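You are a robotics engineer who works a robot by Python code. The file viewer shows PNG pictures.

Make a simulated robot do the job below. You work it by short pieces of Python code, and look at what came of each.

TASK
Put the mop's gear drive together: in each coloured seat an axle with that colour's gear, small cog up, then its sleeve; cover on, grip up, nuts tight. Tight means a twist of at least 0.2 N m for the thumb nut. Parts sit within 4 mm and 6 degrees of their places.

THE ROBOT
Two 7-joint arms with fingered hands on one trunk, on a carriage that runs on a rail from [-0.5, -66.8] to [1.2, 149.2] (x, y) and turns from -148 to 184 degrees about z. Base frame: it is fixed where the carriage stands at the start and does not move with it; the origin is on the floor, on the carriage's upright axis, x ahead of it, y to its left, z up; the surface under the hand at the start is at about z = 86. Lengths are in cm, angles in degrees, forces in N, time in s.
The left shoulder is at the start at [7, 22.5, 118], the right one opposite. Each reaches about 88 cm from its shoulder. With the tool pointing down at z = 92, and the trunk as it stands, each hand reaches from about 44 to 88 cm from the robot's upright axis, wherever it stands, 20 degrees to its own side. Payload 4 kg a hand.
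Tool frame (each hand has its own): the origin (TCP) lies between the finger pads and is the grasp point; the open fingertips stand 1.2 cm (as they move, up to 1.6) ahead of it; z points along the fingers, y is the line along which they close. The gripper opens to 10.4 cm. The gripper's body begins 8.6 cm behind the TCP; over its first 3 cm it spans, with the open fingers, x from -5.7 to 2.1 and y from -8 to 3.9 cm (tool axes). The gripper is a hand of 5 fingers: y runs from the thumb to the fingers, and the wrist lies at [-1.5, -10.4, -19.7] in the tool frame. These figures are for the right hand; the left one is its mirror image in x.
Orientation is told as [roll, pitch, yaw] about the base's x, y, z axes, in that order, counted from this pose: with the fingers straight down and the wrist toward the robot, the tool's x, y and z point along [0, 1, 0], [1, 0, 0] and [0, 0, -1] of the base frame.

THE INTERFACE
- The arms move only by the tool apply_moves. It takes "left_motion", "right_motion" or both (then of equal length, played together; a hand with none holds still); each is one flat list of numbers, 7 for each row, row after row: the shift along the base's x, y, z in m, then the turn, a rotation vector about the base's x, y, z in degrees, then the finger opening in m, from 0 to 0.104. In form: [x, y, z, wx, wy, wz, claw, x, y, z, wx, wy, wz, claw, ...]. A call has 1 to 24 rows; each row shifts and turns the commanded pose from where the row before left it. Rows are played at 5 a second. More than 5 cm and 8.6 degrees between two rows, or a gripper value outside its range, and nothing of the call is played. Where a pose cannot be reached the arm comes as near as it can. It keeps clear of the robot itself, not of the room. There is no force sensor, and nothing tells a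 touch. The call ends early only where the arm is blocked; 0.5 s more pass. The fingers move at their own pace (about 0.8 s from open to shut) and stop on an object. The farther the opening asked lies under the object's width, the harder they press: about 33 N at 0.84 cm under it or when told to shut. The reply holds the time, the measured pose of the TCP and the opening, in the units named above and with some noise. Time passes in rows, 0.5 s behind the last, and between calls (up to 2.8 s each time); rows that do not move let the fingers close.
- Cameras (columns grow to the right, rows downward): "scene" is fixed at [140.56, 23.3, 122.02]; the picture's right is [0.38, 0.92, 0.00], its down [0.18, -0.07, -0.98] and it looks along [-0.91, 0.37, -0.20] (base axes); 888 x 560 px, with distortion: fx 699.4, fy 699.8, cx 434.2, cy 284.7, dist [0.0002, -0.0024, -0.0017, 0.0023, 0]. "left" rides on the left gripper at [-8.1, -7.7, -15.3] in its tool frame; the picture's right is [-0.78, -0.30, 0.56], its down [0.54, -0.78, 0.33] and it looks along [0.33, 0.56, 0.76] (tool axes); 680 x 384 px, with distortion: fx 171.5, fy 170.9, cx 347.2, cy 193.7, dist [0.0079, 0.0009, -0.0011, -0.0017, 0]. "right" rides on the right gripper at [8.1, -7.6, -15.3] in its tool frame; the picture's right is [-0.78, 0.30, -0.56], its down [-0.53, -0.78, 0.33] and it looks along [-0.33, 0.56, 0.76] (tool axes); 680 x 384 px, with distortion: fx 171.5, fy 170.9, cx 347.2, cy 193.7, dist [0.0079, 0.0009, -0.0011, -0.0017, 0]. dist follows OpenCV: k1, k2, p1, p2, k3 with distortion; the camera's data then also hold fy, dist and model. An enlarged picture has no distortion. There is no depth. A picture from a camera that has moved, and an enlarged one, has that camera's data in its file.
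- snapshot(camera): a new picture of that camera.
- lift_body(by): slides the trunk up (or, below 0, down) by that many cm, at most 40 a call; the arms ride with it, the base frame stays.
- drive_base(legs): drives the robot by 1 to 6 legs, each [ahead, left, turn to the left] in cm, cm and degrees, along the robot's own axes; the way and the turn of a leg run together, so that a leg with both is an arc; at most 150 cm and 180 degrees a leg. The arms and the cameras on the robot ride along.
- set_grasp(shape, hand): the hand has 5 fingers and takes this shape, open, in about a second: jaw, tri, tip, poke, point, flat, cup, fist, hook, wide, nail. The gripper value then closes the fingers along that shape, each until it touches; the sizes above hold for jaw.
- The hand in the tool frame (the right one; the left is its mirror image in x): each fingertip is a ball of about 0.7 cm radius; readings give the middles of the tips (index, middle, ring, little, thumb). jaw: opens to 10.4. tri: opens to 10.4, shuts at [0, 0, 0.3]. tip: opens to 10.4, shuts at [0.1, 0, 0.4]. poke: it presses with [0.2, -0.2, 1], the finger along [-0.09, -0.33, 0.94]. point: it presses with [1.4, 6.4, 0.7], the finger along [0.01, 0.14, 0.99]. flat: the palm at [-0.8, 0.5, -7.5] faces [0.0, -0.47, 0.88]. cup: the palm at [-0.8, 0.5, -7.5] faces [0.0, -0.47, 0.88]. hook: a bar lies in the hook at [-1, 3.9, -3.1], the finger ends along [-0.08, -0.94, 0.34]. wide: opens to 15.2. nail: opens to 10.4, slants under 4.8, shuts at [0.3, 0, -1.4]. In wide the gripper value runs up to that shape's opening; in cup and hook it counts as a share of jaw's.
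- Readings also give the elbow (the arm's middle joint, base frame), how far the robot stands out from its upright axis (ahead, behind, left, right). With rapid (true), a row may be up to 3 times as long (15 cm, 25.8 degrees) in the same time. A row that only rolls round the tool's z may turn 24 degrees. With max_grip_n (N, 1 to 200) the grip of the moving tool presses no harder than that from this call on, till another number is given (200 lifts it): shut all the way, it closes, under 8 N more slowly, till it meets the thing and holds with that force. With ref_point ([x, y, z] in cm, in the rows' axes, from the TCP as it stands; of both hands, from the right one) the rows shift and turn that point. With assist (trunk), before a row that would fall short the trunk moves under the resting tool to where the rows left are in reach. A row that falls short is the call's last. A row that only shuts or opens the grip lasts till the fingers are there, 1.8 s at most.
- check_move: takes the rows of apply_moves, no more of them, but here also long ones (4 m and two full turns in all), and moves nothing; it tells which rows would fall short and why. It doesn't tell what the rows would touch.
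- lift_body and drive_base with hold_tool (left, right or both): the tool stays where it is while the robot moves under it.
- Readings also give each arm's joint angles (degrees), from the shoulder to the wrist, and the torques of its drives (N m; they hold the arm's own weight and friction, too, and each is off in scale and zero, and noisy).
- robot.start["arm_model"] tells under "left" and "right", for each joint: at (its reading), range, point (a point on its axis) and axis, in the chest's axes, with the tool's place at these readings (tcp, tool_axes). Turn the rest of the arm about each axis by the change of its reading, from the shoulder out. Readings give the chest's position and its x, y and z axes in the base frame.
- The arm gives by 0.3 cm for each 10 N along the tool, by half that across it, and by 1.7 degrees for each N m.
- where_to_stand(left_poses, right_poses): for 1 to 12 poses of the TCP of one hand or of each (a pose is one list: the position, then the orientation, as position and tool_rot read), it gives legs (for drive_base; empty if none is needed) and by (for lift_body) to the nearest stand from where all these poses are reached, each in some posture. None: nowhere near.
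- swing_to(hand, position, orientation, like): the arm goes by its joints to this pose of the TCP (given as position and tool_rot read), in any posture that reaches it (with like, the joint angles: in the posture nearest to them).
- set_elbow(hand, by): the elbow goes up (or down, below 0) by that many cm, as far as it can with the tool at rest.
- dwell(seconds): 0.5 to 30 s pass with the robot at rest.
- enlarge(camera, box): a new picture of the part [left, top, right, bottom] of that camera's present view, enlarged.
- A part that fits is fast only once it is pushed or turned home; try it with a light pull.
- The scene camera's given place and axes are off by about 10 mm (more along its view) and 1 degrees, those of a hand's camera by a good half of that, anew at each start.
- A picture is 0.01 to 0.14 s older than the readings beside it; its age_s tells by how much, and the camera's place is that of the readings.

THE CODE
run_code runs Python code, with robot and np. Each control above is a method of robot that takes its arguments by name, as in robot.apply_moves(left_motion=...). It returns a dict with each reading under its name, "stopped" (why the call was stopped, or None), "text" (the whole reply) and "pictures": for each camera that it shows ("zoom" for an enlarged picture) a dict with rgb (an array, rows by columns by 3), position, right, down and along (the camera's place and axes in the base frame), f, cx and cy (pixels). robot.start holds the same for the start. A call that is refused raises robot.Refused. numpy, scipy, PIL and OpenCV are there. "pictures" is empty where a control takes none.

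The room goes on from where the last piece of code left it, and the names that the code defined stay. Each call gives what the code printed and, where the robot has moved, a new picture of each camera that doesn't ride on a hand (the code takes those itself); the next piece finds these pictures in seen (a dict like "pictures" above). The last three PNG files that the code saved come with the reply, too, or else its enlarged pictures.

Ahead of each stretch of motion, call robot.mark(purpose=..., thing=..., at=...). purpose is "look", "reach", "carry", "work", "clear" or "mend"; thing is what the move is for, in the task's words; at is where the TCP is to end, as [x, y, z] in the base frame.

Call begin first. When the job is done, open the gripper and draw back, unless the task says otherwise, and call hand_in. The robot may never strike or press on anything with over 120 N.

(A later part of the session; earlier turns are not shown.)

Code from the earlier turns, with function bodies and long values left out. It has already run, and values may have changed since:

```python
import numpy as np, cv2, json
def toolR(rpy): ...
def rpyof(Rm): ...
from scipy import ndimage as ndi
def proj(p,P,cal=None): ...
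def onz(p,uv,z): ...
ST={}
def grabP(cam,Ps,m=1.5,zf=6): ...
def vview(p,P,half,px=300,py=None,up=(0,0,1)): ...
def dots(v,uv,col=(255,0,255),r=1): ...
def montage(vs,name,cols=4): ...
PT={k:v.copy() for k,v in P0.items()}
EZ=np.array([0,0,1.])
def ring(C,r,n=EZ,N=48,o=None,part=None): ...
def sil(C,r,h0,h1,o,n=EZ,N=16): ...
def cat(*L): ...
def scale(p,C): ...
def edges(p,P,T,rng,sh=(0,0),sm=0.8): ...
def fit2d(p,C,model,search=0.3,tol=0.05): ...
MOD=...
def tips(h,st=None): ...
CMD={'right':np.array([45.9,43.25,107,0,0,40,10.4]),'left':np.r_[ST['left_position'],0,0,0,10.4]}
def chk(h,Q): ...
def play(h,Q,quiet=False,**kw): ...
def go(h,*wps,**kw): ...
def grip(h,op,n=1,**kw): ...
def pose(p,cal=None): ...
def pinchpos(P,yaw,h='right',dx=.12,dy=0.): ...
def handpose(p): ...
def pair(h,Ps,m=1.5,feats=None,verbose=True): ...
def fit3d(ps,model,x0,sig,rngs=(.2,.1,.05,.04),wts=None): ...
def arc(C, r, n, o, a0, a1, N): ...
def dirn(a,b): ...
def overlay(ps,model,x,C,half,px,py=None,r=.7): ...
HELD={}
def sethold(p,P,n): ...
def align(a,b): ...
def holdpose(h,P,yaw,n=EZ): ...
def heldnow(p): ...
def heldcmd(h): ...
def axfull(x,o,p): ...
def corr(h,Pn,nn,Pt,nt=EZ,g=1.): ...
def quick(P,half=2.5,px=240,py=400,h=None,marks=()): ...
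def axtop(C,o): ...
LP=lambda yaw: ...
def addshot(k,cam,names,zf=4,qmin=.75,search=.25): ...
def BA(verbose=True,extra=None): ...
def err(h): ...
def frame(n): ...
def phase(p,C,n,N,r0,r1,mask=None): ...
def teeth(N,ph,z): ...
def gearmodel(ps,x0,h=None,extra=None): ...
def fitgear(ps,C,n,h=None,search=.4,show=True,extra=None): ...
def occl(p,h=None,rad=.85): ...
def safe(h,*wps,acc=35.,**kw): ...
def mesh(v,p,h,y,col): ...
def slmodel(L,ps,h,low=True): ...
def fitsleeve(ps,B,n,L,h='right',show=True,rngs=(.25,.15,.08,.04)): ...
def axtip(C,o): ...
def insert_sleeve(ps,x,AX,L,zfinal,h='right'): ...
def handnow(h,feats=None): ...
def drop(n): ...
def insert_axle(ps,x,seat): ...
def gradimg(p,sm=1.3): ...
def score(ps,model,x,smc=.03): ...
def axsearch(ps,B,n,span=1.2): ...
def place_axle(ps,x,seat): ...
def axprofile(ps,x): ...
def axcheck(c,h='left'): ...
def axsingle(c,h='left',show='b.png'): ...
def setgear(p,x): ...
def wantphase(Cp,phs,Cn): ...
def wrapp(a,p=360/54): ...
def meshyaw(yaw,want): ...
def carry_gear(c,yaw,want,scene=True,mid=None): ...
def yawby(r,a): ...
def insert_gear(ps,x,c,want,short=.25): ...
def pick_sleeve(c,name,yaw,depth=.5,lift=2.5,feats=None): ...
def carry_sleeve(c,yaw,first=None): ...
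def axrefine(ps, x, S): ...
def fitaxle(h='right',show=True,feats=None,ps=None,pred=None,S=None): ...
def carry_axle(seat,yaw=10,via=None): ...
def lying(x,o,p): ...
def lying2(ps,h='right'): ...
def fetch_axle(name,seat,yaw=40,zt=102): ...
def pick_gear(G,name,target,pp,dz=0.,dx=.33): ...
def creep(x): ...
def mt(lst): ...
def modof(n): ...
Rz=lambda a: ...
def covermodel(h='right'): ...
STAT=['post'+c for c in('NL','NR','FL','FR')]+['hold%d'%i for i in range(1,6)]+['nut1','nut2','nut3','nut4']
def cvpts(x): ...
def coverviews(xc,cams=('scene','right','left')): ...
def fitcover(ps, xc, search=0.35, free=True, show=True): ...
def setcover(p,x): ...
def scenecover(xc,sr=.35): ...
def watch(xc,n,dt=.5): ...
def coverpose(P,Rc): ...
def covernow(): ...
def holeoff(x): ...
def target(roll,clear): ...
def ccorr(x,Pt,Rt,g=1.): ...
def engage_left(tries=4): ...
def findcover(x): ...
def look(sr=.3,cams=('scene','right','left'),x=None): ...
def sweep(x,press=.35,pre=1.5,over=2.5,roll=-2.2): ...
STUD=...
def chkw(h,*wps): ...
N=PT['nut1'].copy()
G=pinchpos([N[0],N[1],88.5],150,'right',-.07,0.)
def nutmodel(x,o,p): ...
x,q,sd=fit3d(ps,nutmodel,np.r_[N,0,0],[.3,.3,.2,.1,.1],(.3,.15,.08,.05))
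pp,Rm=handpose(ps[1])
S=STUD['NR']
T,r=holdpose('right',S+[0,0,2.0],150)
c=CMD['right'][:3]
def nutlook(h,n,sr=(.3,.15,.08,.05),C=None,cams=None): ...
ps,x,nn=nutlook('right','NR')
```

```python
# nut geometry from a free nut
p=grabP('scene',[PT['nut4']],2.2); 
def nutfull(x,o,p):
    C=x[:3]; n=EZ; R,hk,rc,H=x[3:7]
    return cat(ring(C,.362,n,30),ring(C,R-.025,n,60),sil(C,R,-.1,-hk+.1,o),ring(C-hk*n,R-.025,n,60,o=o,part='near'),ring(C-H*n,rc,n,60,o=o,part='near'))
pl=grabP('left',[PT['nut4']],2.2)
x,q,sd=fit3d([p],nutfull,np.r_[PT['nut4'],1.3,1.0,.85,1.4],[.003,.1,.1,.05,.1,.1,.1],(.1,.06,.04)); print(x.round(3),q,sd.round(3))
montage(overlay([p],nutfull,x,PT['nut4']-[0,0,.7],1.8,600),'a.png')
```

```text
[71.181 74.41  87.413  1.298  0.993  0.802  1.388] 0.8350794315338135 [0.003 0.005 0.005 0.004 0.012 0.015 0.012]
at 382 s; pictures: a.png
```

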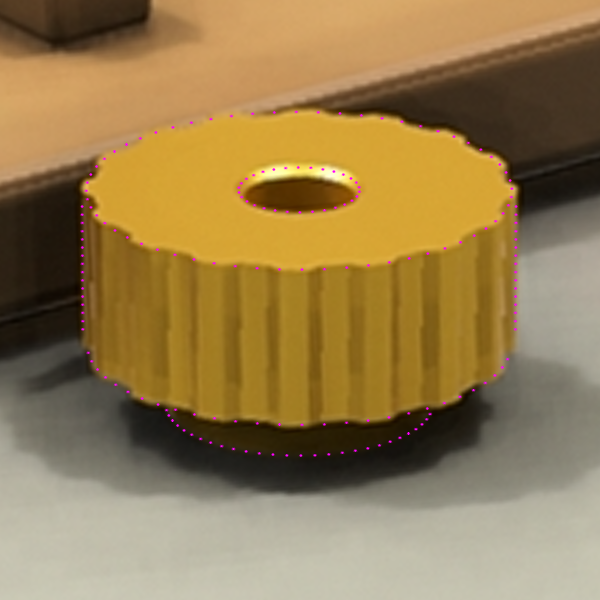

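```python
def yellow(p):
    hsv=cv2.cvtColor(p['rgb'],cv2.COLOR_RGB2HSV); return (hsv[...,0]>=10)&(hsv[...,0]<=32)&(hsv[...,1]>170)&(hsv[...,2]>35)
def nutall(x,o):
    n=np.array([x[3],x[4],1.]); n/=np.linalg.norm(n); C=x[:3]
    L=[ring(C,.365,n,36),ring(C,1.275,n,72),sil(C,1.295,-.1,-.9,o,n,14),arc(C-1.0*n,1.275,n,o,-80,80,36)]
    v=o-C; el=np.degrees(np.arcsin(v@n/np.linalg.norm(v)))
    if el<25: L+=[arc(C-1.39*n,.8,n,o,-70,70,20)]
    if el<16: L+=[sil(C,.8,-1.2,-1.36,o,n,4)]
    return cat(*L)
def fitnut(ps,h,x0,sr=(.25,.12,.06,.04),sig=(.3,.3,.3,.08,.08)):
    x=np.array(x0,float)
    for p in ps:
        p['ym']=ndi.distance_transform_edt(~yellow(p)); p['oc']=occl(p,h,.72)
    for r in sr:
        for p in ps:
            o=pose(p)[0]; P,T=nutall(x,o); uv=proj(p,P); s=scale(p,x[:3])
            d=ndi.map_coordinates(p['ym'],uv[:,::-1].T,order=1,mode='nearest')/s
            p['keep']=(d<r+.02)&p['oc'](P); p['npts']=len(P)
        def model(x,o,p):
            P,T=nutall(x,o)
            if len(P)!=p['npts']: P=np.resize(P,(p['npts'],3)); T=np.resize(T,(p['npts'],3))
            return P[p['keep']],T[p['keep']]
        pp=[p for p in ps if p['keep'].sum()>5]
        x,q,sd=fit3d(pp,model,x,sig,(r,))
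    return x,q,model
def nutlook(h,n,C=None,show=True,ps=None,sr=(.25,.12,.06,.04)):
    feats=[f for f in STAT if f!='stud'+n]
    P0=heldcmd(h)[0] if C is None else C
    ps=ps or pair(h,[P0,STUD[n]-[0,0,1.5]],2.6,feats)
    P0,n0=heldnow(ps[1]) if C is None else (C,EZ)
    x,q,model=fitnut(ps,h,np.r_[P0,n0[:2]/n0[2]],sr)
    pp,Rm=handpose(ps[1]); nn=np.r_[x[3:5],1]; nn/=np.linalg.norm(nn)
    print('t',ST['time_s'],'nut',x[:3].round(3),'off',(x[:3]-STUD[n]).round(3),'tilt',np.degrees(x[3:]).round(1),'q %.2f'%q,'in tool',(Rm.T@(x[:3]-pp)).round(2),'hand-cmd',(pp-CMD[h][:3]).round(2),[ST[h+'_fingertips'][j] for j in(0,1,4)])
    vs=overlay(ps,model,x,x[:3]-[0,0,1.2],3,600)
    for v,p in zip(vs,ps): dots(v,proj(p,MOD['stud'](STUD[n],pose(p)[0])[0]),(0,255,255),.7)
    if show: montage(vs,'a.png')
    return ps,x,nn
ps,x,nn=nutlook('right','NR',ps=ps)
```

```text
t 381.8 nut [ 41.035  54.041 100.591] off [ 0.245 -0.069  1.991] tilt [-1.6 -0.8] q 0.75 in tool [-0.14  0.28 -0.05] hand-cmd [ 0.16 -0.09 -0.04] [[0.88, 1.66, 0.39], [-0.91, 1.82, 0.38], [-0.07, -1.63, 0.4]]
at 382 s; pictures: a.png
```

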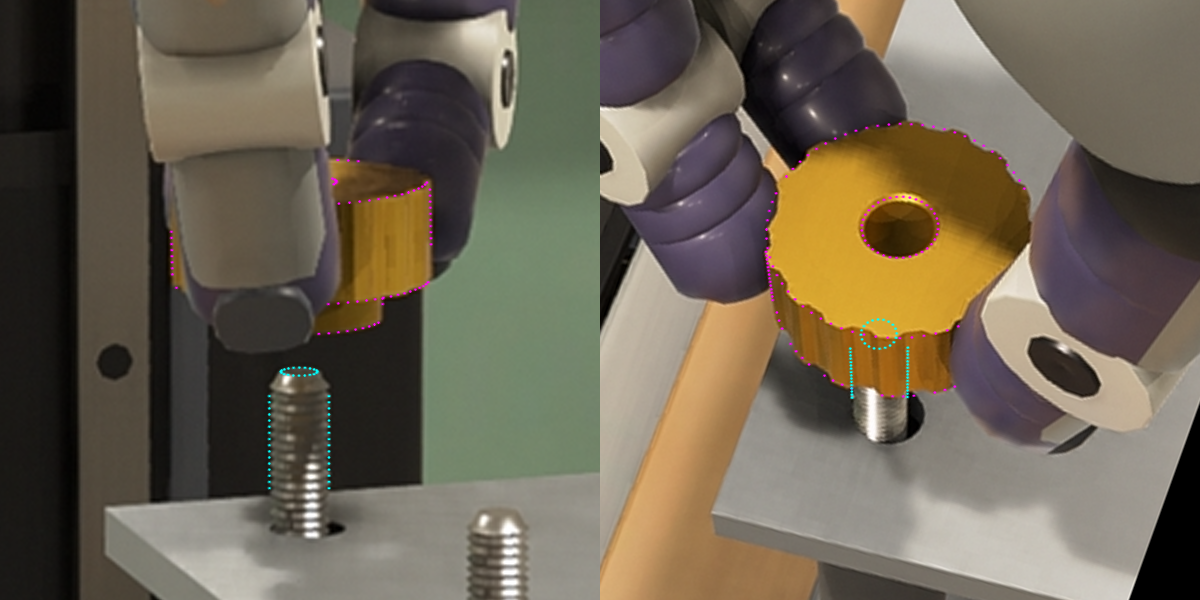

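```python
sethold(ps[1],x[:3],nn)
T,r=corr('right',x[:3],nn,S+[0,0,1.4],g=.7)
go('right',(T+[0,0,.35],r,None,3,.2),(T,r,None,2))
ps,x,nn=nutlook('right','NR')
```

```text
held [-0.14  0.28 -0.05] [ 0.022  0.015 -1.   ]
right 2 rows p [40.85, 53.85, 99.97] err [ 0.05 -0.08 -0.03] rot [0.8, -0.3, 150.2] open 2.00 q [83, 32, -110, 95, 122, -69, -99] cz 136.4
locate 7 d [ 0.09 -0.06 -0.  ] [ 0.   -0.02 -0.03] res 0.005
t 382.8 nut [ 40.801  54.072 100.122] off [ 0.011 -0.038  1.522] tilt [-0.  -1.2] q 0.68 in tool [-0.15  0.24 -0.1 ] hand-cmd [ 0.13 -0.11  0.03] [[0.78, 1.59, 0.37], [-0.91, 1.82, 0.38], [-0.12, -1.65, 0.31]]
at 383 s; pictures: scene, a.png
```

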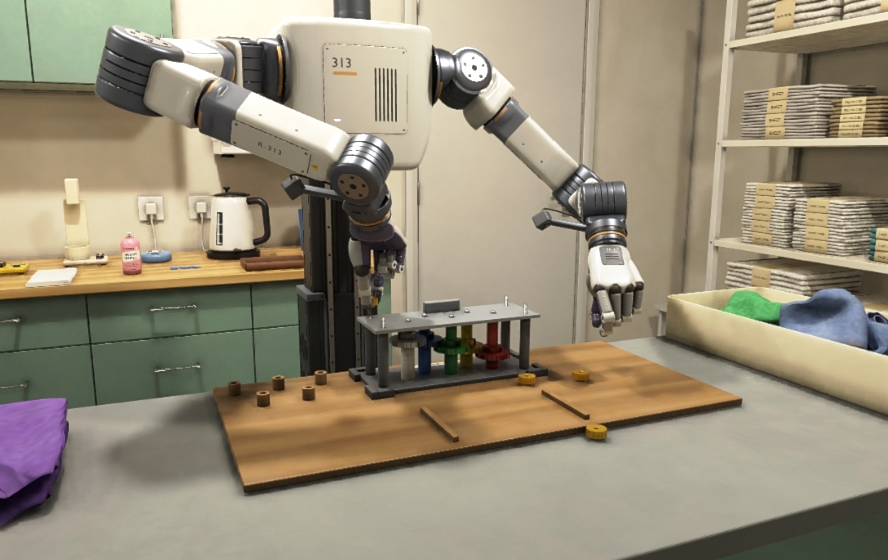

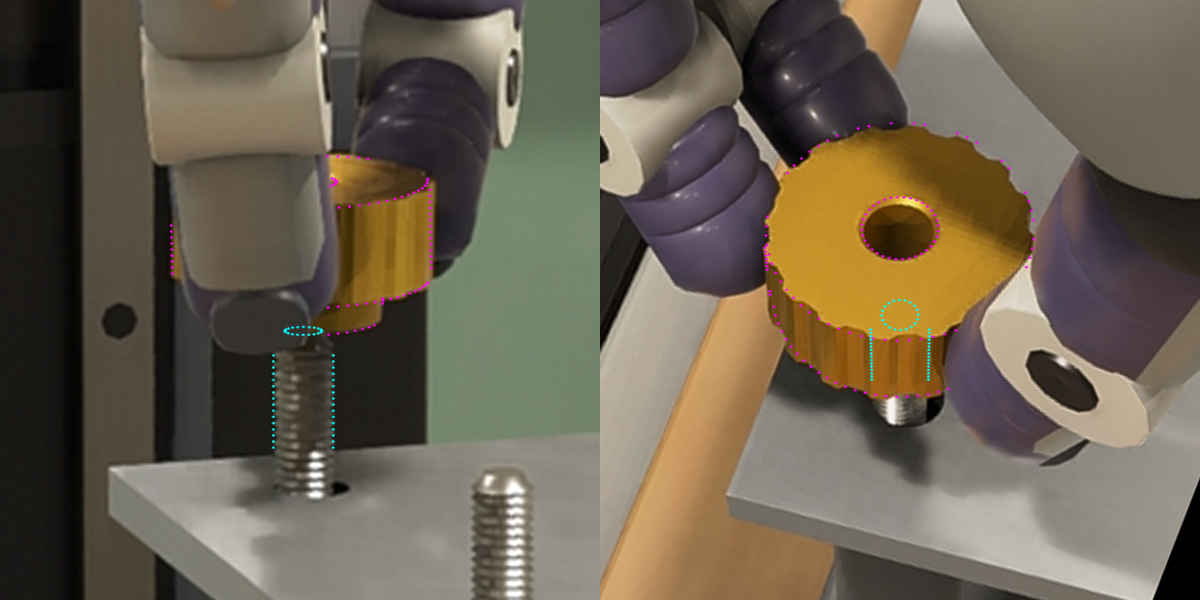

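```python
sethold(ps[1],x[:3],nn)
go('right',(CMD['right'][:3]+[0,0.01,-.55],None,None,1.5))
ps,x,nn=nutlook('right','NR'); print(ST['right_joint torques'])
```

```text
held [-0.15  0.24 -0.1 ] [ 0.032 -0.006 -0.999]
right 4 rows p [40.84, 53.84, 99.51] err [ 0.04 -0.1   0.06] rot [0.8, -0.4, 150.3] open 2.01 q [83, 32, -110, 95, 122, -69, -100] cz 136.4
locate 7 d [ 0.08  0.02 -0.02] [ 0.08 -0.06 -0.14] res 0.004
t 383.7 nut [40.8   54.051 99.631] off [ 0.01  -0.059  1.031] tilt [-0.2 -0.2] q 0.72 in tool [-0.14  0.22 -0.11] hand-cmd [ 0.12 -0.12  0.07] [[0.78, 1.59, 0.37], [-0.87, 1.78, 0.31], [-0.12, -1.65, 0.31]]
[15.53, 0.95, 5.66, 0.35, 0.91, -0.21, 0.04]
at 384 s; pictures: scene, a.png
```

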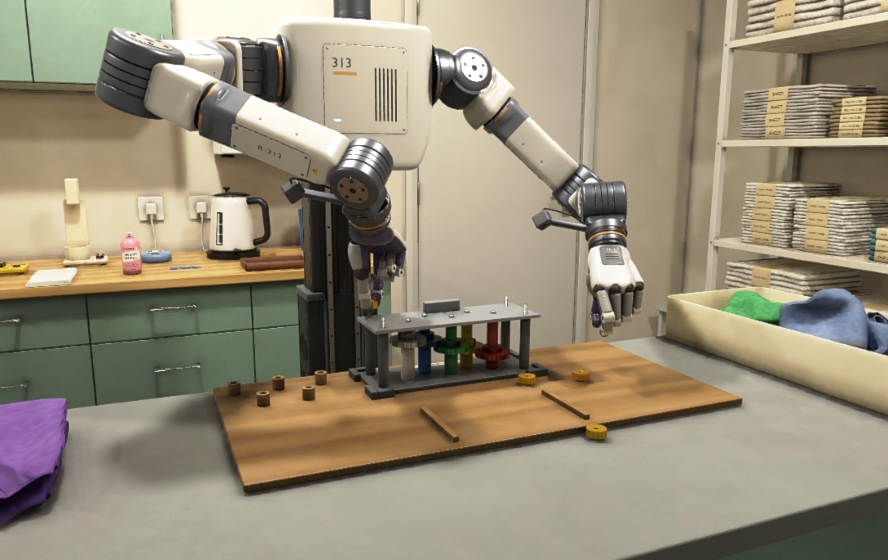

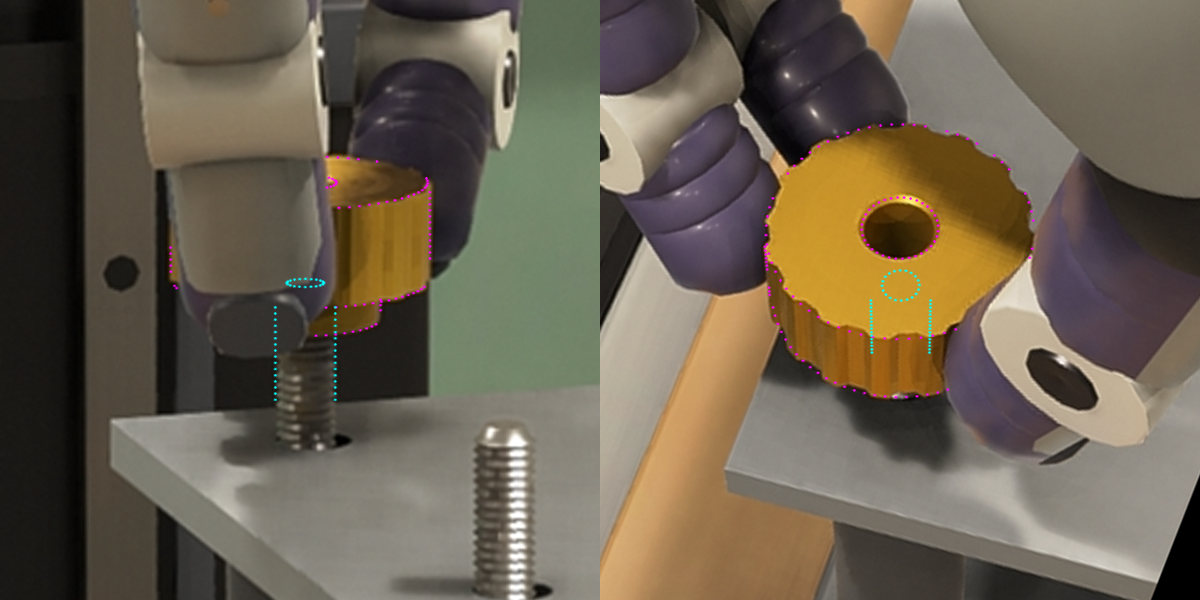

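```python
sethold(ps[1],x[:3],nn)
go('right',(CMD['right'][:3]+[0,0.03,-.55],None,None,1.5))
ps,x,nn=nutlook('right','NR'); print(ST['right_joint torques'])
```

```text
held [-0.14  0.22 -0.11] [ 0.019  0.007 -1.   ]
right 4 rows p [40.69, 53.79, 98.97] err [-0.11 -0.18  0.07] rot [0.7, -0.3, 150.2] open 2.01 q [82, 31, -110, 94, 121, -69, -100] cz 136.4
locate 7 d [ 0.04 -0.04  0.09] [0.04 0.   0.05] res 0.005
t 384.9 nut [40.801 54.06  99.043] off [ 0.011 -0.05   0.443] tilt [0.1 0.3] q 0.70 in tool [-0.14  0.22 -0.1 ] hand-cmd [ 0.12 -0.15  0.05] [[0.78, 1.59, 0.37], [-0.87, 1.78, 0.31], [-0.12, -1.65, 0.31]]
[15.36, 0.98, 5.89, 0.44, 0.93, -0.25, -0.02]
at 385 s; pictures: scene, a.png
```

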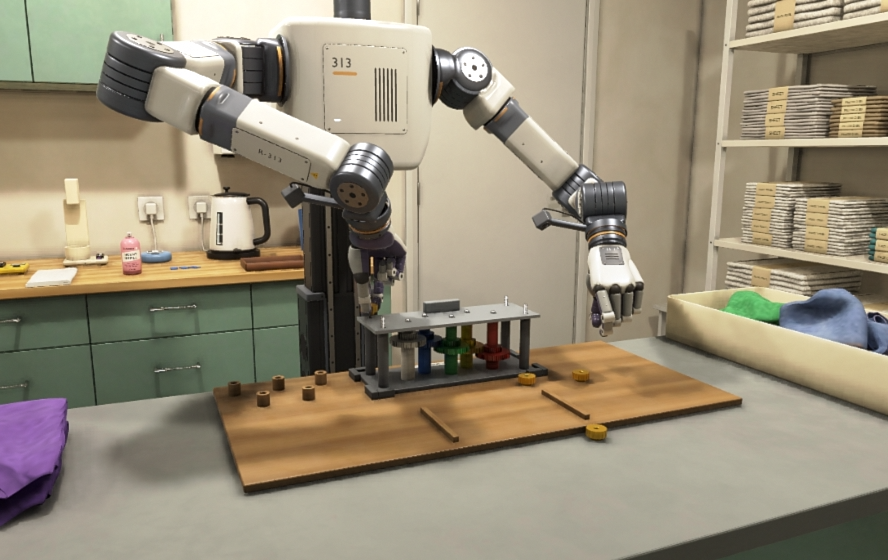

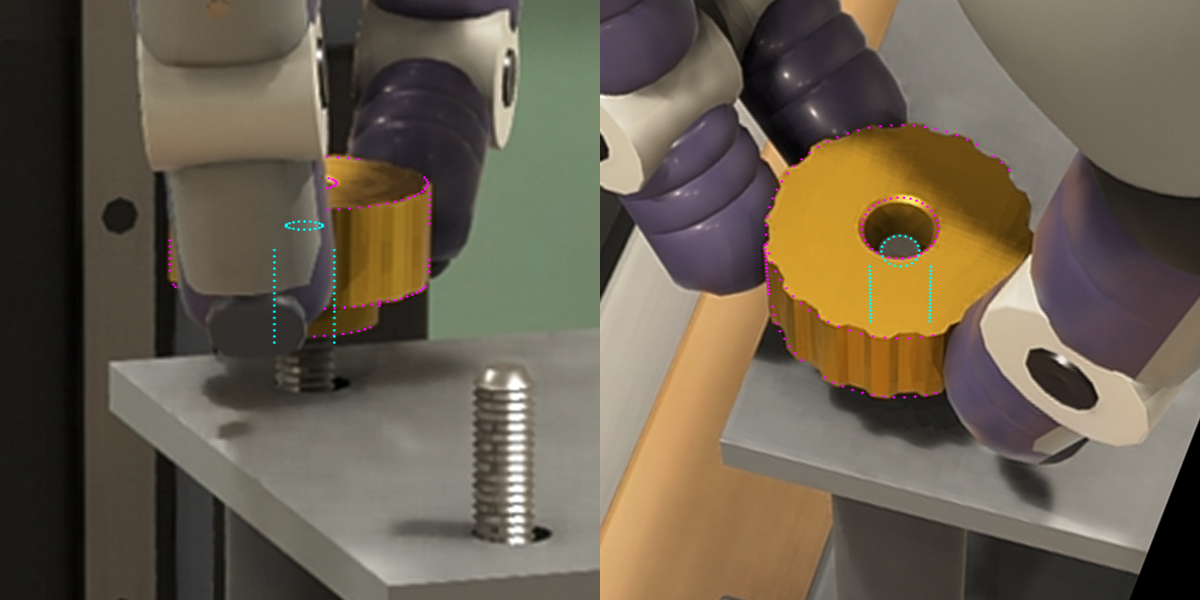

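```python
sethold(ps[1],x[:3],nn)
go('right',(CMD['right'][:3]+[0,0.03,-.6],None,None,1.5))
ps,x,nn=nutlook('right','NR',C=np.r_[x[:2],x[2]-.45]); print(ST['right_joint torques'])
```

```text
held [-0.14  0.22 -0.1 ] [ 0.008  0.007 -1.   ]
right 4 rows p [40.8, 53.93, 98.66] err [-0.   -0.07  0.36] rot [0.7, -0.3, 150.2] open 1.83 q [82, 31, -110, 94, 121, -69, -100] cz 136.5
locate 7 d [ 0.11 -0.06 -0.1 ] [ 0.02 -0.08 -0.09] res 0.005
t 386.2 nut [40.787 54.115 98.786] off [-0.003  0.005  0.186] tilt [-0.1 -0.3] q 0.66 in tool [-0.12  0.24 -0.19] hand-cmd [ 0.13 -0.12  0.3 ] [[0.78, 1.59, 0.37], [-0.87, 1.78, 0.31], [-0.1, -1.62, 0.32]]
[13.62, 1.57, 4.29, 0.09, 0.46, -0.02, -0.09]
at 386 s; pictures: scene, a.png
```

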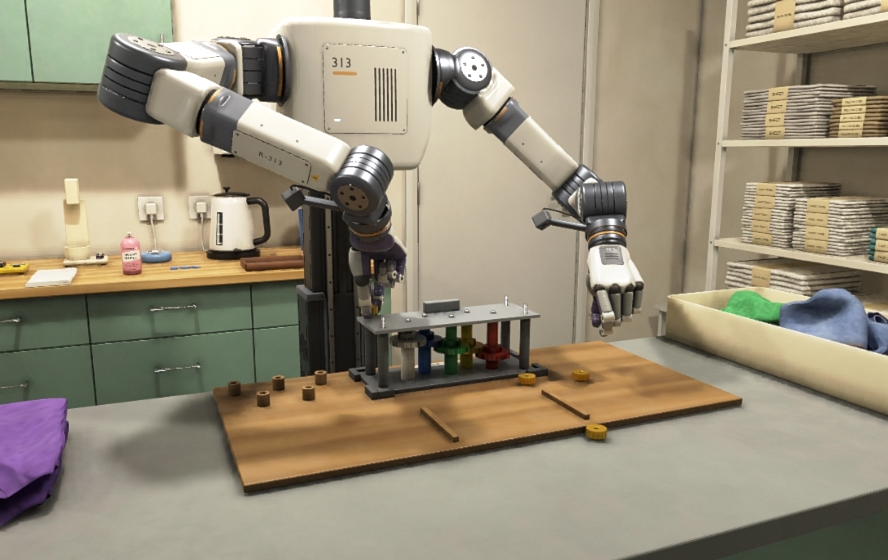

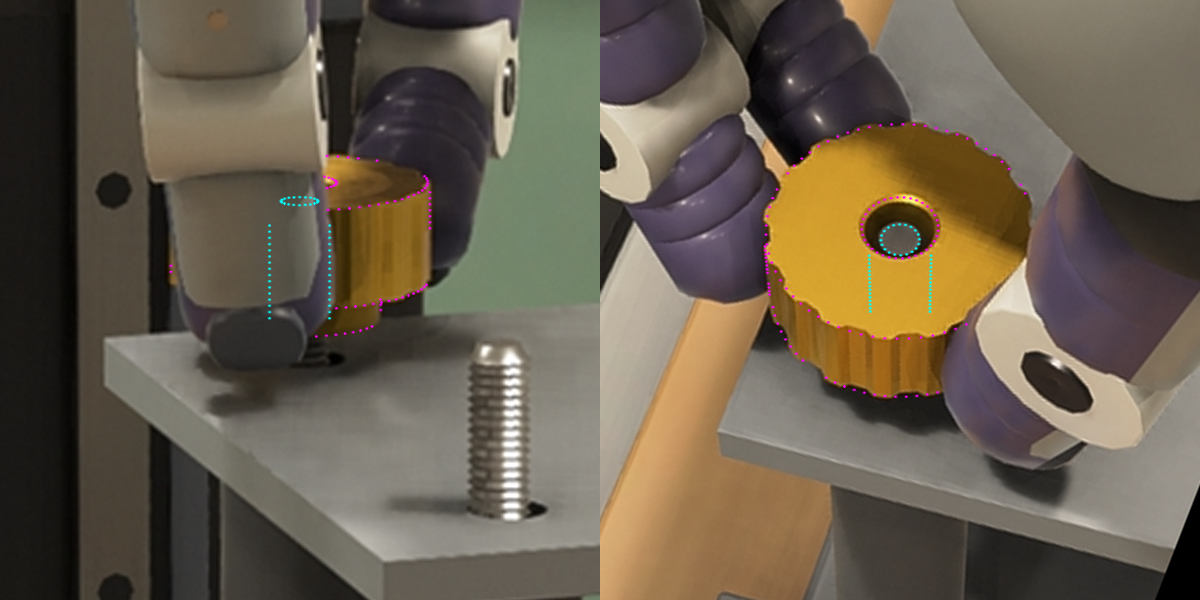

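```python
sethold(ps[1],x[:3],nn)
EOFF={'right':{150:np.array([.13,-.11])},'left':{}}
def eoff(h,yaw):
    ks=sorted(EOFF[h]); 
    if not ks: return np.zeros(2)
    return np.array([np.interp(yaw,ks,[EOFF[h][k][i] for k in ks]) for i in (0,1)])
def ease(n):
    t=np.linspace(0,1,n+1); w=np.minimum(np.minimum(np.arange(1,n+1),np.arange(n,0,-1))/2.,1); return np.r_[0,np.cumsum(w)]/w.sum()
def strokeQ(h,n,yaw1,z1,step=10.,t=None,op=None,zfast=False):
    c=CMD[h].copy(); t=HELD[h][0] if t is None else np.array(t,float); d=yaw1-c[5]; N=int(np.ceil(abs(d)/step))+1; u=ease(N) if N>2 else np.linspace(0,1,N+1)
    f=lambda r:STUD[n][:2]-(toolR(r)@t)[:2]-eoff(h,r[2])
    d0=c[:2]-f(c[3:6]); Q=[c]
    for k in range(1,N+1):
        r=np.array([c[3],c[4],c[5]+d*u[k]]); w=min(1,k/3.) if N>3 else u[k]
        Q.append(np.r_[f(r)+d0*(1-w),c[2]+(z1-c[2])*(w if zfast else u[k]),r,c[6] if op is None else op])
    return np.array(Q)
def nphase(p,x,h,N=20):
    ph,a=phase(p,x[:3],EZ,N,1.25,1.31,mask=lambda P:occl(p,h,.75)(P).astype(float)); return np.degrees(ph),a
print([ (N,np.round(nphase(ps[1],x,'right',N),2)) for N in (16,18,19,20,21,22,24)])
LOG=[]
def log(h,ps,x):
    ph=nphase(ps[1],x,h); pp,Rm=handpose(ps[1]); LOG.append((h,ST['time_s'],CMD[h].copy(),x.copy(),ph,ST[h+'_joint torques'],rpyof(Rm)))
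    print('   cmd yaw %.1f read %.1f cam %.2f phase %.1f (%.2f) tq %s'%(CMD[h][5],ST[h+'_tool_rot'][2],rpyof(Rm)[2],ph[0],ph[1],ST[h+'_joint torques']))
log('right',ps,x)
robot.mark(purpose='work',thing='thumb nut',at=[40.8,54.1,98.5])
Q=strokeQ('right','NR',60,98.5,10,zfast=True); print(Q[:3].round(2))
try: play('right',Q)
except robot.Refused as e: print('refused',e)
ps,x,nn=nutlook('right','NR',C=np.r_[S[:2],x[2]-.05]); log('right',ps,x)
```

```text
held [-0.12  0.24 -0.19] [ 0.019  0.003 -1.   ]
[(16, array([7.56, 0.16])), (18, array([5.59, 0.06])), (19, array([-9.17,  0.05])), (20, array([-6.77,  0.08])), (21, array([-4.63,  0.02])), (22, array([1.19, 0.04])), (24, array([-1.62,  0.07]))]
   cmd yaw 150.0 read 150.2 cam 150.22 phase -6.8 (0.08) tq [13.62, 1.57, 4.29, 0.09, 0.46, -0.02, -0.09]
[[ 40.8   54.    98.3    0.79  -0.39 150.     0.  ]
 [ 40.78  53.99  98.36   0.79  -0.39 145.     0.  ]
 [ 40.74  53.96  98.43   0.79  -0.39 135.     0.  ]]
right 10 rows p [40.5, 54.04, 98.62] err [ 0.07 -0.03  0.12] rot [0.9, -0.2, 60.1] open 1.79 q [76, 51, -110, 124, 46, -36, 31] cz 136.0
locate 6 d [ 0.15 -0.04  0.06] [ 0.03 -0.08 -0.06] res 0.006
t 388.8 nut [40.773 54.125 98.766] off [-0.017  0.015  0.166] tilt [0.2 0. ] q 0.78 in tool [-0.1   0.24 -0.15] hand-cmd [ 0.14 -0.11  0.12] [[0.85, 1.5, 0.38], [-0.87, 1.78, 0.31], [0.02, -1.56, 0.29]]
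   cmd yaw 60.0 read 60.1 cam 60.03 phase -3.0 (0.02) tq [10.51, 2.62, 4.93, 2.81, 0.3, 0.45, 0.0]
at 389 s; pictures: scene, a.png
```

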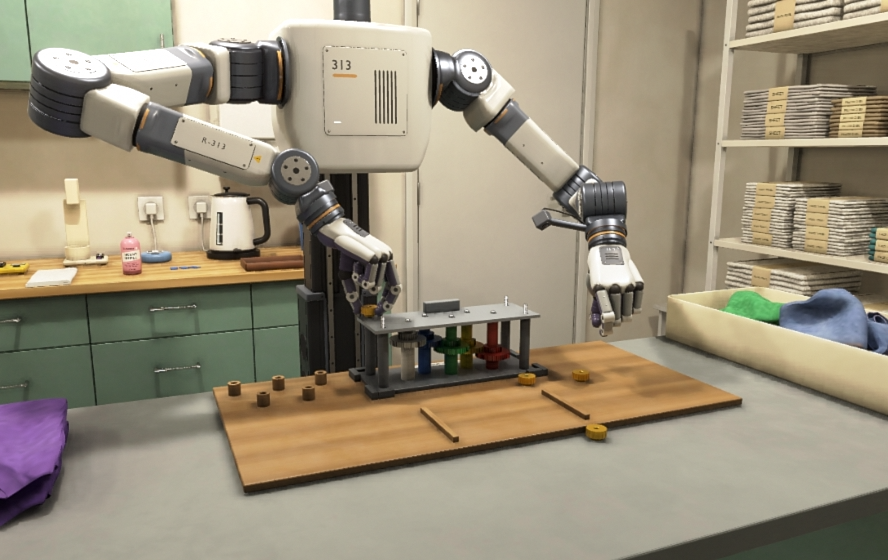

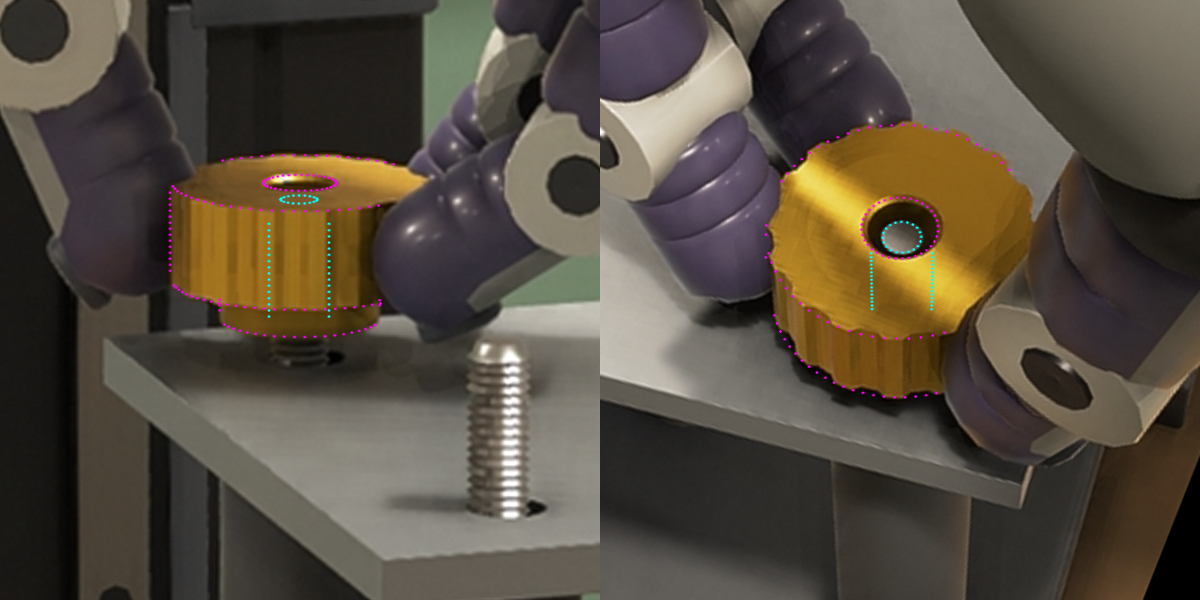

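```python
print([ (N,np.round(nphase(ps[1],x,'right',N),2)) for N in (15,16,17,18,20)])
HELD['right']=(np.array([-.11,.24,-.15]),HELD['right'][1])
Q=strokeQ('right','NR',-40,98.5,15); print(chk('right',Q)['text'][:60]); t0=ST['time_s']
play('right',Q); print(ST['time_s']-t0)
ps,x,nn=nutlook('right','NR',C=np.r_[S[:2],x[2]-.03]); log('right',ps,x)
print([ (N,np.round(nphase(ps[1],x,'right',N),2)) for N in (15,16,17,18,20)])
```

```text
[(15, array([4.43, 0.16])), (16, array([-10.92,   0.1 ])), (17, array([-1.46,  0.08])), (18, array([-5.09,  0.05])), (20, array([-3.02,  0.02]))]
every row is in reach
right fingertips at the last pose, as 
right 8 rows p [40.67, 54.39, 98.56] err [ 0.12 -0.07  0.06] rot [1.0, -0.6, -40.0] open 1.79 q [61, 25, -98, 122, 30, -115, 135] cz 136.3
2.0
locate: few features 2
t 390.8 nut [40.782 54.108 98.761] off [-0.008 -0.002  0.161] tilt [ 0.1 -1.2] q 0.62 in tool [-0.09  0.39 -0.09] hand-cmd [-0.01 -0.03  0.17] [[0.88, 1.57, 0.37], [-0.87, 1.78, 0.31], [-0.05, -1.52, 0.31]]
   cmd yaw -40.0 read -40.0 cam -40.03 phase 8.8 (0.09) tq [11.88, -0.51, 4.09, 2.99, 0.03, -0.03, 0.09]
[(15, array([2.01, 0.11])), (16, array([4.36, 0.08])), (17, array([7.34, 0.09])), (18, array([-2.64,  0.06])), (20, array([8.79, 0.09]))]
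at 391 s; pictures: scene, a.png
```

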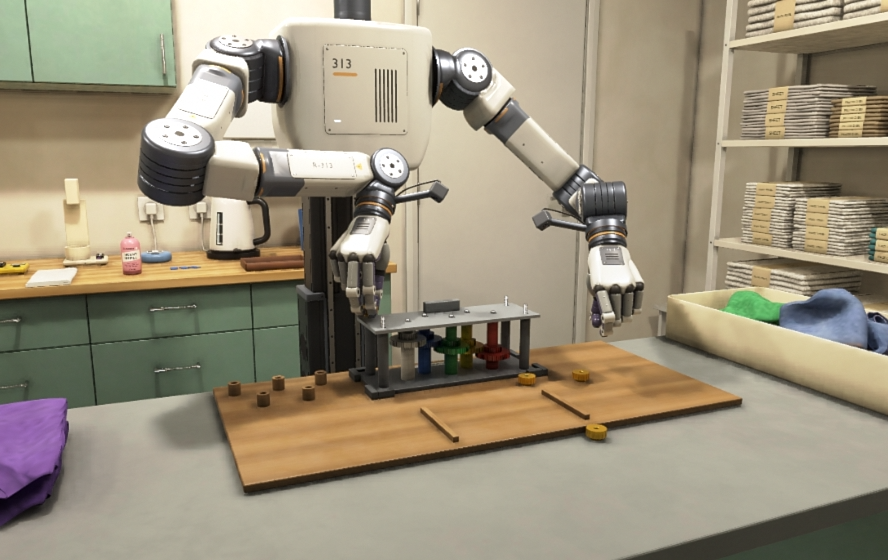

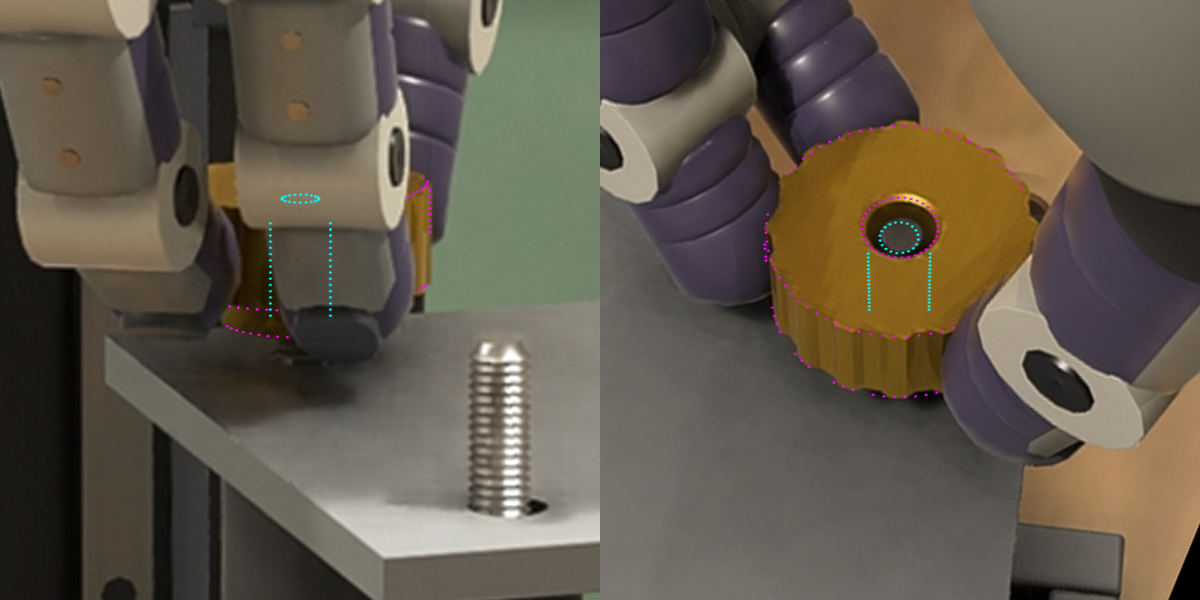

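```python
def back(h,n,yaw,z,op=3.8,step=20.,**kw):
    c=CMD[h].copy(); o=c.copy(); o[6]=op; CMD[h]=o; Q=strokeQ(h,n,yaw,z,step,t=TN[h]); CMD[h]=c
    Q[:,3:5]=Q[:,3:5]*np.clip(1-np.arange(len(Q))/3.,0,1)[:,None]*kw.get('keep',0) if False else Q[:,3:5]
    return play(h,np.r_[[c],Q])
TN={'right':np.array([-.1,.24,0]),'left':np.array([.1,.24,0])}
t0=ST['time_s']; back('right','NR',168,98.55); print(ST['time_s']-t0)
ps,x,nn=nutlook('right','NR',C=np.r_[S[:2],98.74]); 
def nphase(p,x,h,N=18,show=False):
    C=x[:3]; P,T=ring(C,1.275,EZ,216); s=scale(p,C); E,nr,w=edges(p,P,T,.09*s); ok=occl(p,h,.78)(P)&(w>.3)
    Q=np.array([onz(p,e,C[2]) for e in E]); d=Q[:,:2]-C[:2]; r=np.linalg.norm(d,axis=1); a=np.arctan2(d[:,1],d[:,0]); ok&=np.abs(r-1.27)<.09
    A=np.c_[np.cos(N*a),np.sin(N*a),np.ones(len(a)),np.cos(a),np.sin(a)][ok]; co=np.linalg.lstsq(A,r[ok],rcond=None)[0]
    return np.degrees(np.arctan2(co[1],co[0]))/N,np.hypot(*co[:2])
print([ (N,np.round(nphase(ps[1],x,'right',N),3)) for N in (15,16,17,18,19,20,22,24)])
pl=grabP('left',[PT['nut3']],2); uv,q,_=fit2d(pl,PT['nut3'],MOD['nut'],.4); C3=onz(pl,uv,88.6)
print([ (N,np.round(nphase(pl,C3,'left',N),3)) for N in (15,16,17,18,19,20,22,24)])
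```

```text
right 13 rows p [40.74, 54.01, 98.64] err [-0.13 -0.06  0.09] rot [0.6, -0.4, 166.3] open 3.84 q [69, 29, -92, 91, 107, -89, -106] cz 136.3
5.599999999999966
locate 8 d [ 0.06  0.07 -0.02] [ 0.03  0.03 -0.11] res 0.007
t 396.4 nut [40.76  54.115 98.743] off [-0.03   0.005  0.143] tilt [-0.2 -0.5] q 0.77 in tool [-0.04  0.22 -0.14] hand-cmd [ 0.08 -0.05  0.05] [[0.91, 2.66, 0.42], [-0.94, 2.69, 0.32], [0.02, -2.72, 0.31]]
[(15, array([-6.038,  0.003])), (16, array([4.984, 0.035])), (17, array([4.384, 0.008])), (18, array([-5.235,  0.003])), (19, array([7.225, 0.001])), (20, array([3.015, 0.002])), (22, array([5.139, 0.003])), (24, array([-1.559,  0.   ]))]
[(15, array([-1.179,  0.005])), (16, array([-9.071,  0.037])), (17, array([-5.907,  0.005])), (18, array([8.204, 0.002])), (19, array([-5.048,  0.001])), (20, array([-0.156,  0.002])), (22, array([7.356, 0.001])), (24, array([3.536, 0.002]))]
at 396 s; pictures: scene, a.png
```

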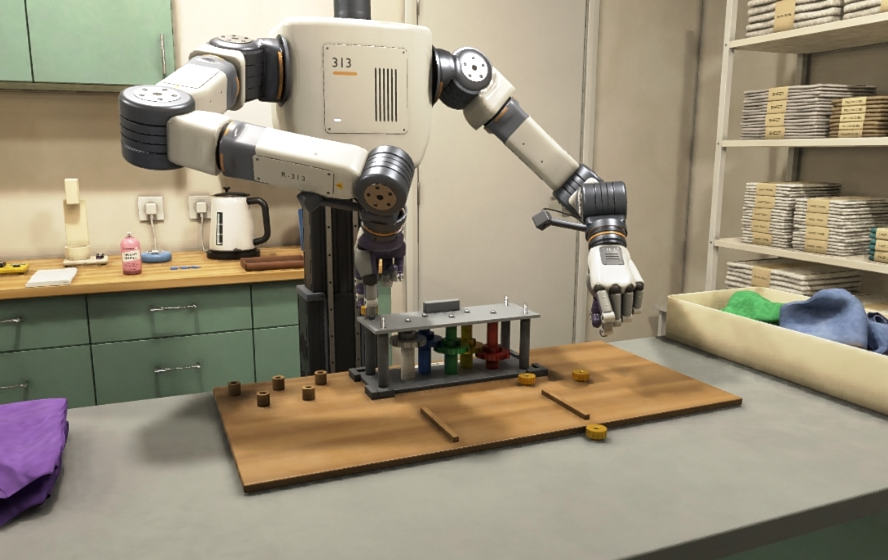

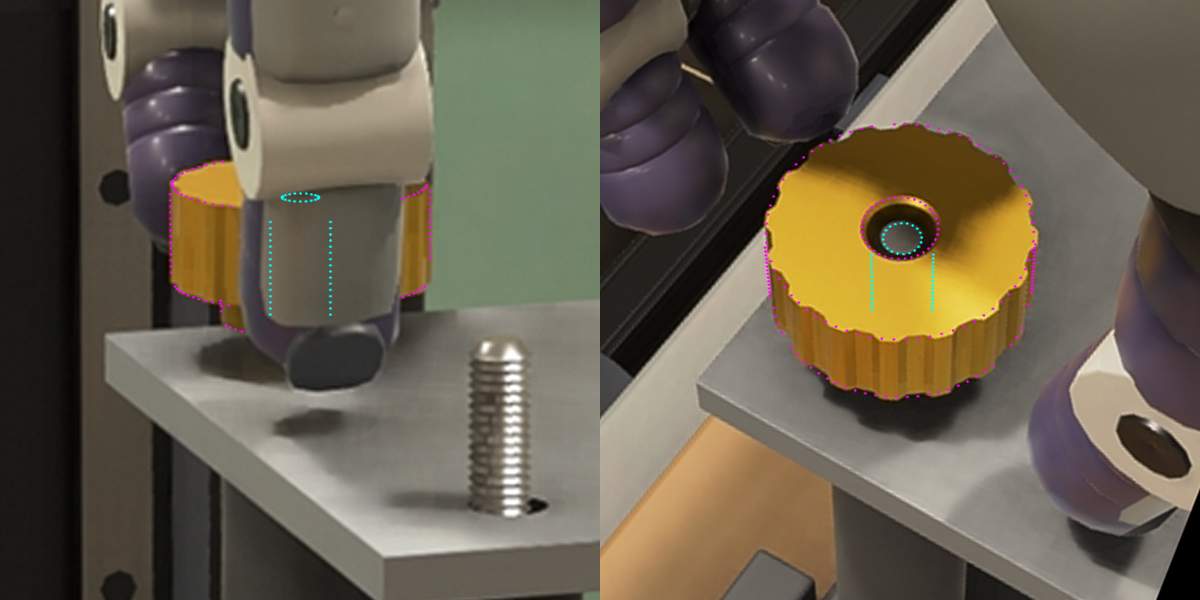

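```python
import functools
def nphase16(p,x,h): return nphase(p,x,h,16)
def log(h,ps,x):
    ph=nphase(ps[1],x,h,16); pp,Rm=handpose(ps[1]); LOG.append((h,ST['time_s'],CMD[h].copy(),x.copy(),ph,ST[h+'_joint torques'],rpyof(Rm)))
    print('   cmd yaw %.1f read %.1f cam %.2f phase %.1f (%.3f) tq %s'%(CMD[h][5],ST[h+'_tool_rot'][2],rpyof(Rm)[2],ph[0],ph[1],ST[h+'_joint torques']))
def back(h,n,yaw,z,op=3.8,step=15.,**kw):
    c=CMD[h].copy(); o=c.copy(); o[6]=op; CMD[h]=o; Q=strokeQ(h,n,yaw,z,step,t=TN[h]); CMD[h]=c
    return play(h,np.r_[[c],Q],**kw)
def turn(h,n,yaw,z,step=15.,**kw):
    c=CMD[h].copy(); o=c.copy(); o[6]=0; CMD[h]=o; Q=strokeQ(h,n,yaw,z,step,t=TN[h]); CMD[h]=c
    return play(h,np.r_[[c],Q] if c[6]>0 else Q,**kw)
TURNED={'NR':190}
log('right',ps,x)
t0=ST['time_s']; turn('right','NR',-35,98.52); print(ST['time_s']-t0,ST['right_fingertips']); TURNED['NR']+=203
t0=ST['time_s']; back('right','NR',168,98.5); print(ST['time_s']-t0)
ps,x,nn=nutlook('right','NR',C=np.r_[S[:2],98.69]); log('right',ps,x)
```

```text
cmd yaw 168.0 read 166.3 cam 166.28 phase 5.0 (0.035) tq [15.29, 1.0, 5.9, 1.55, 1.04, -0.35, 0.02]
right 16 rows p [40.62, 54.14, 98.63] err [ 0.1  -0.3   0.11] rot [0.8, -0.6, -36.9] open 1.67 q [58, 26, -96, 123, 26, -115, 129] cz 136.3
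5.2000000000000455 [[0.91, 1.58, 0.44], [-0.89, 1.57, 0.4], [-2.54, -0.42, -6.48], [-3.69, -0.5, -7.07], [0.06, -1.68, 0.3]]
right 16 rows p [40.5, 53.73, 98.71] err [-0.37 -0.34  0.21] rot [0.6, -0.4, 81.0] open 3.98 q [106, 33, -147, 117, 71, -4, 9] cz 136.2
3.2999999999999545
locate 5 d [-0.   -0.09  0.07] [-0.06 -0.02 -0.04] res 0.004
t 404.9 nut [40.765 54.101 98.693] off [-0.025 -0.009  0.093] tilt [ 0.2 -0. ] q 0.78 in tool [-0.05  0.37 -0.09] hand-cmd [-0.22 -0.33  0.1 ] [[0.79, 2.54, 0.42], [-0.88, 2.63, 0.28], [-0.05, -2.78, 0.33]]
   cmd yaw 168.0 read 81.0 cam 80.92 phase 1.5 (0.038) tq [13.78, -0.46, 4.36, -0.06, 0.19, 0.6, 0.05]
at 405 s; pictures: scene, a.png
```

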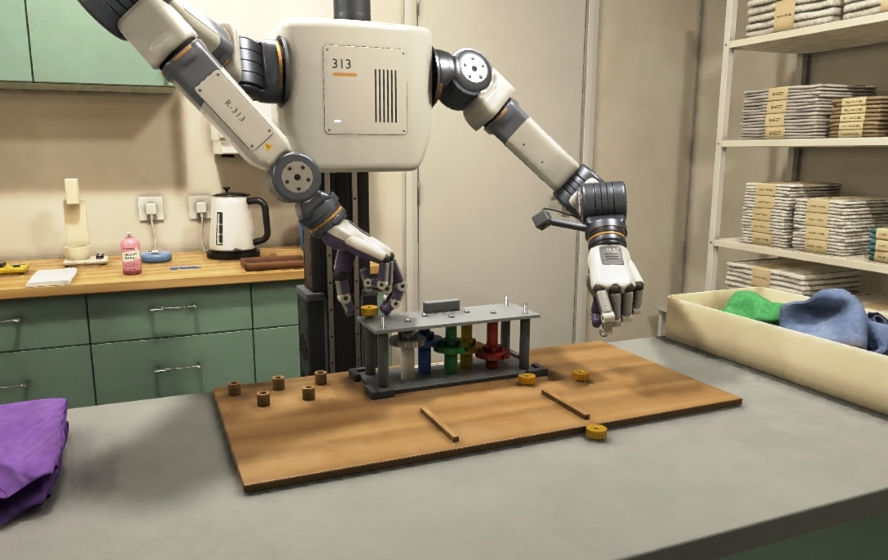

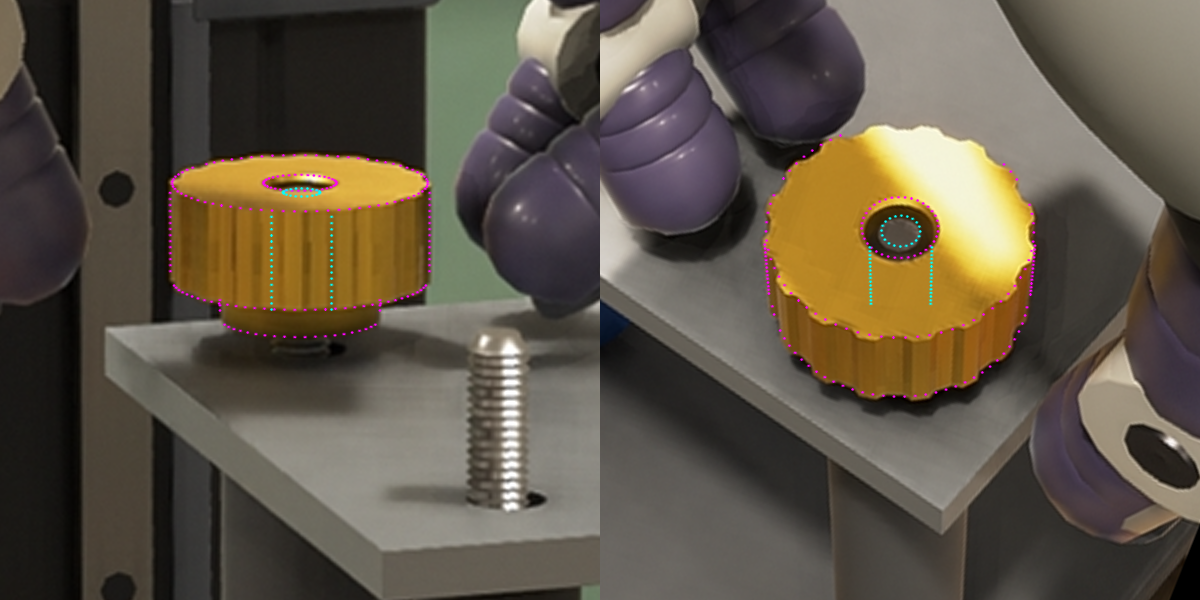

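```python
print({k:v for k,v in ST.items() if not k.startswith('left') and k!='arm_model'})
c=robot.check_move(right_motion=[0,0,0,0,0,0,.038]); print(c['text'])
print(tips('right').round(2))
c=robot.check_move(right_motion=[0,0,0,0,0,10,.038]*8); print(c['text'])
c=robot.check_move(right_motion=[0,0,0,0,0,-10,.038]*11); print(c['text'])
montage([vview(ps[0],x[:3],3,200)],'a.png')
```

```text
{'stopped': None, 'time_s': 404.9, 'right_position': [40.5, 53.73, 98.71], 'right_tool_rot': [0.6, -0.4, 81.0], 'right_opening': 3.98, 'right_shape': 'tri', 'right_fingertips': [[0.79, 2.54, 0.42], [-0.88, 2.63, 0.28], [-2.49, -0.73, -5.46], [-3.8, -0.81, -6.21], [-0.05, -2.78, 0.33]], 'right_joint angles': [105.9, 33.0, -147.2, 117.4, 71.2, -3.8, 9.0], 'right_joint torques': [13.78, -0.46, 4.36, -0.06, 0.19, 0.6, 0.05], 'right_elbow': [36.16, 22.89, 142.45], 'trunk travel left (down, up)': [-85.8, 8.2], 'robot x, y, heading': [0.05, 62.46, 0.0], 'stands out': [59.6, 22.8, 108.4, 151.8], 'chest position': [0.4, 62.8, 136.17], 'chest axes': [[1.0, 0.0, 0.0001], [0.0, 1.0, 0.0005], [-0.0001, -0.0005, 1.0]], "right joints allow a turn about the tool's z of": [0.0, 0.0], 'right hand out of reach, approached as far as the arm can': 'row 10 (row 10: joint 3 at its end (1 is at the shoulder); short by 0.0 cm and 5.0 degrees)'}
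every row is in reach
right fingertips at the last pose, as now bent (base frame): [[40.1, 56.7, 98.2], [41.8, 56.4, 98.3], [42.9, 52.8, 104.0], [44.1, 52.5, 104.7], [40.1, 51.3, 98.2]]
[[ 40.11  56.37  98.32]
 [ 41.78  56.19  98.44]
 [ 42.9   52.57 104.14]
 [ 44.18  52.28 104.87]
 [ 40.11  50.98  98.36]]
every row is in reach
right fingertips at the last pose, as now bent (base frame): [[37.8, 54.1, 98.2], [38.4, 55.7, 98.3], [42.1, 56.2, 104.0], [42.5, 57.3, 104.7], [43.1, 53.1, 98.2]]
every row is in reach
right fingertips at the last pose, as now bent (base frame): [[43.2, 53.4, 98.2], [42.4, 51.9, 98.3], [38.6, 52.1, 104.0], [37.9, 51.1, 104.7], [38.2, 55.3, 98.2]]
at 405 s; pictures: scene, a.png
```

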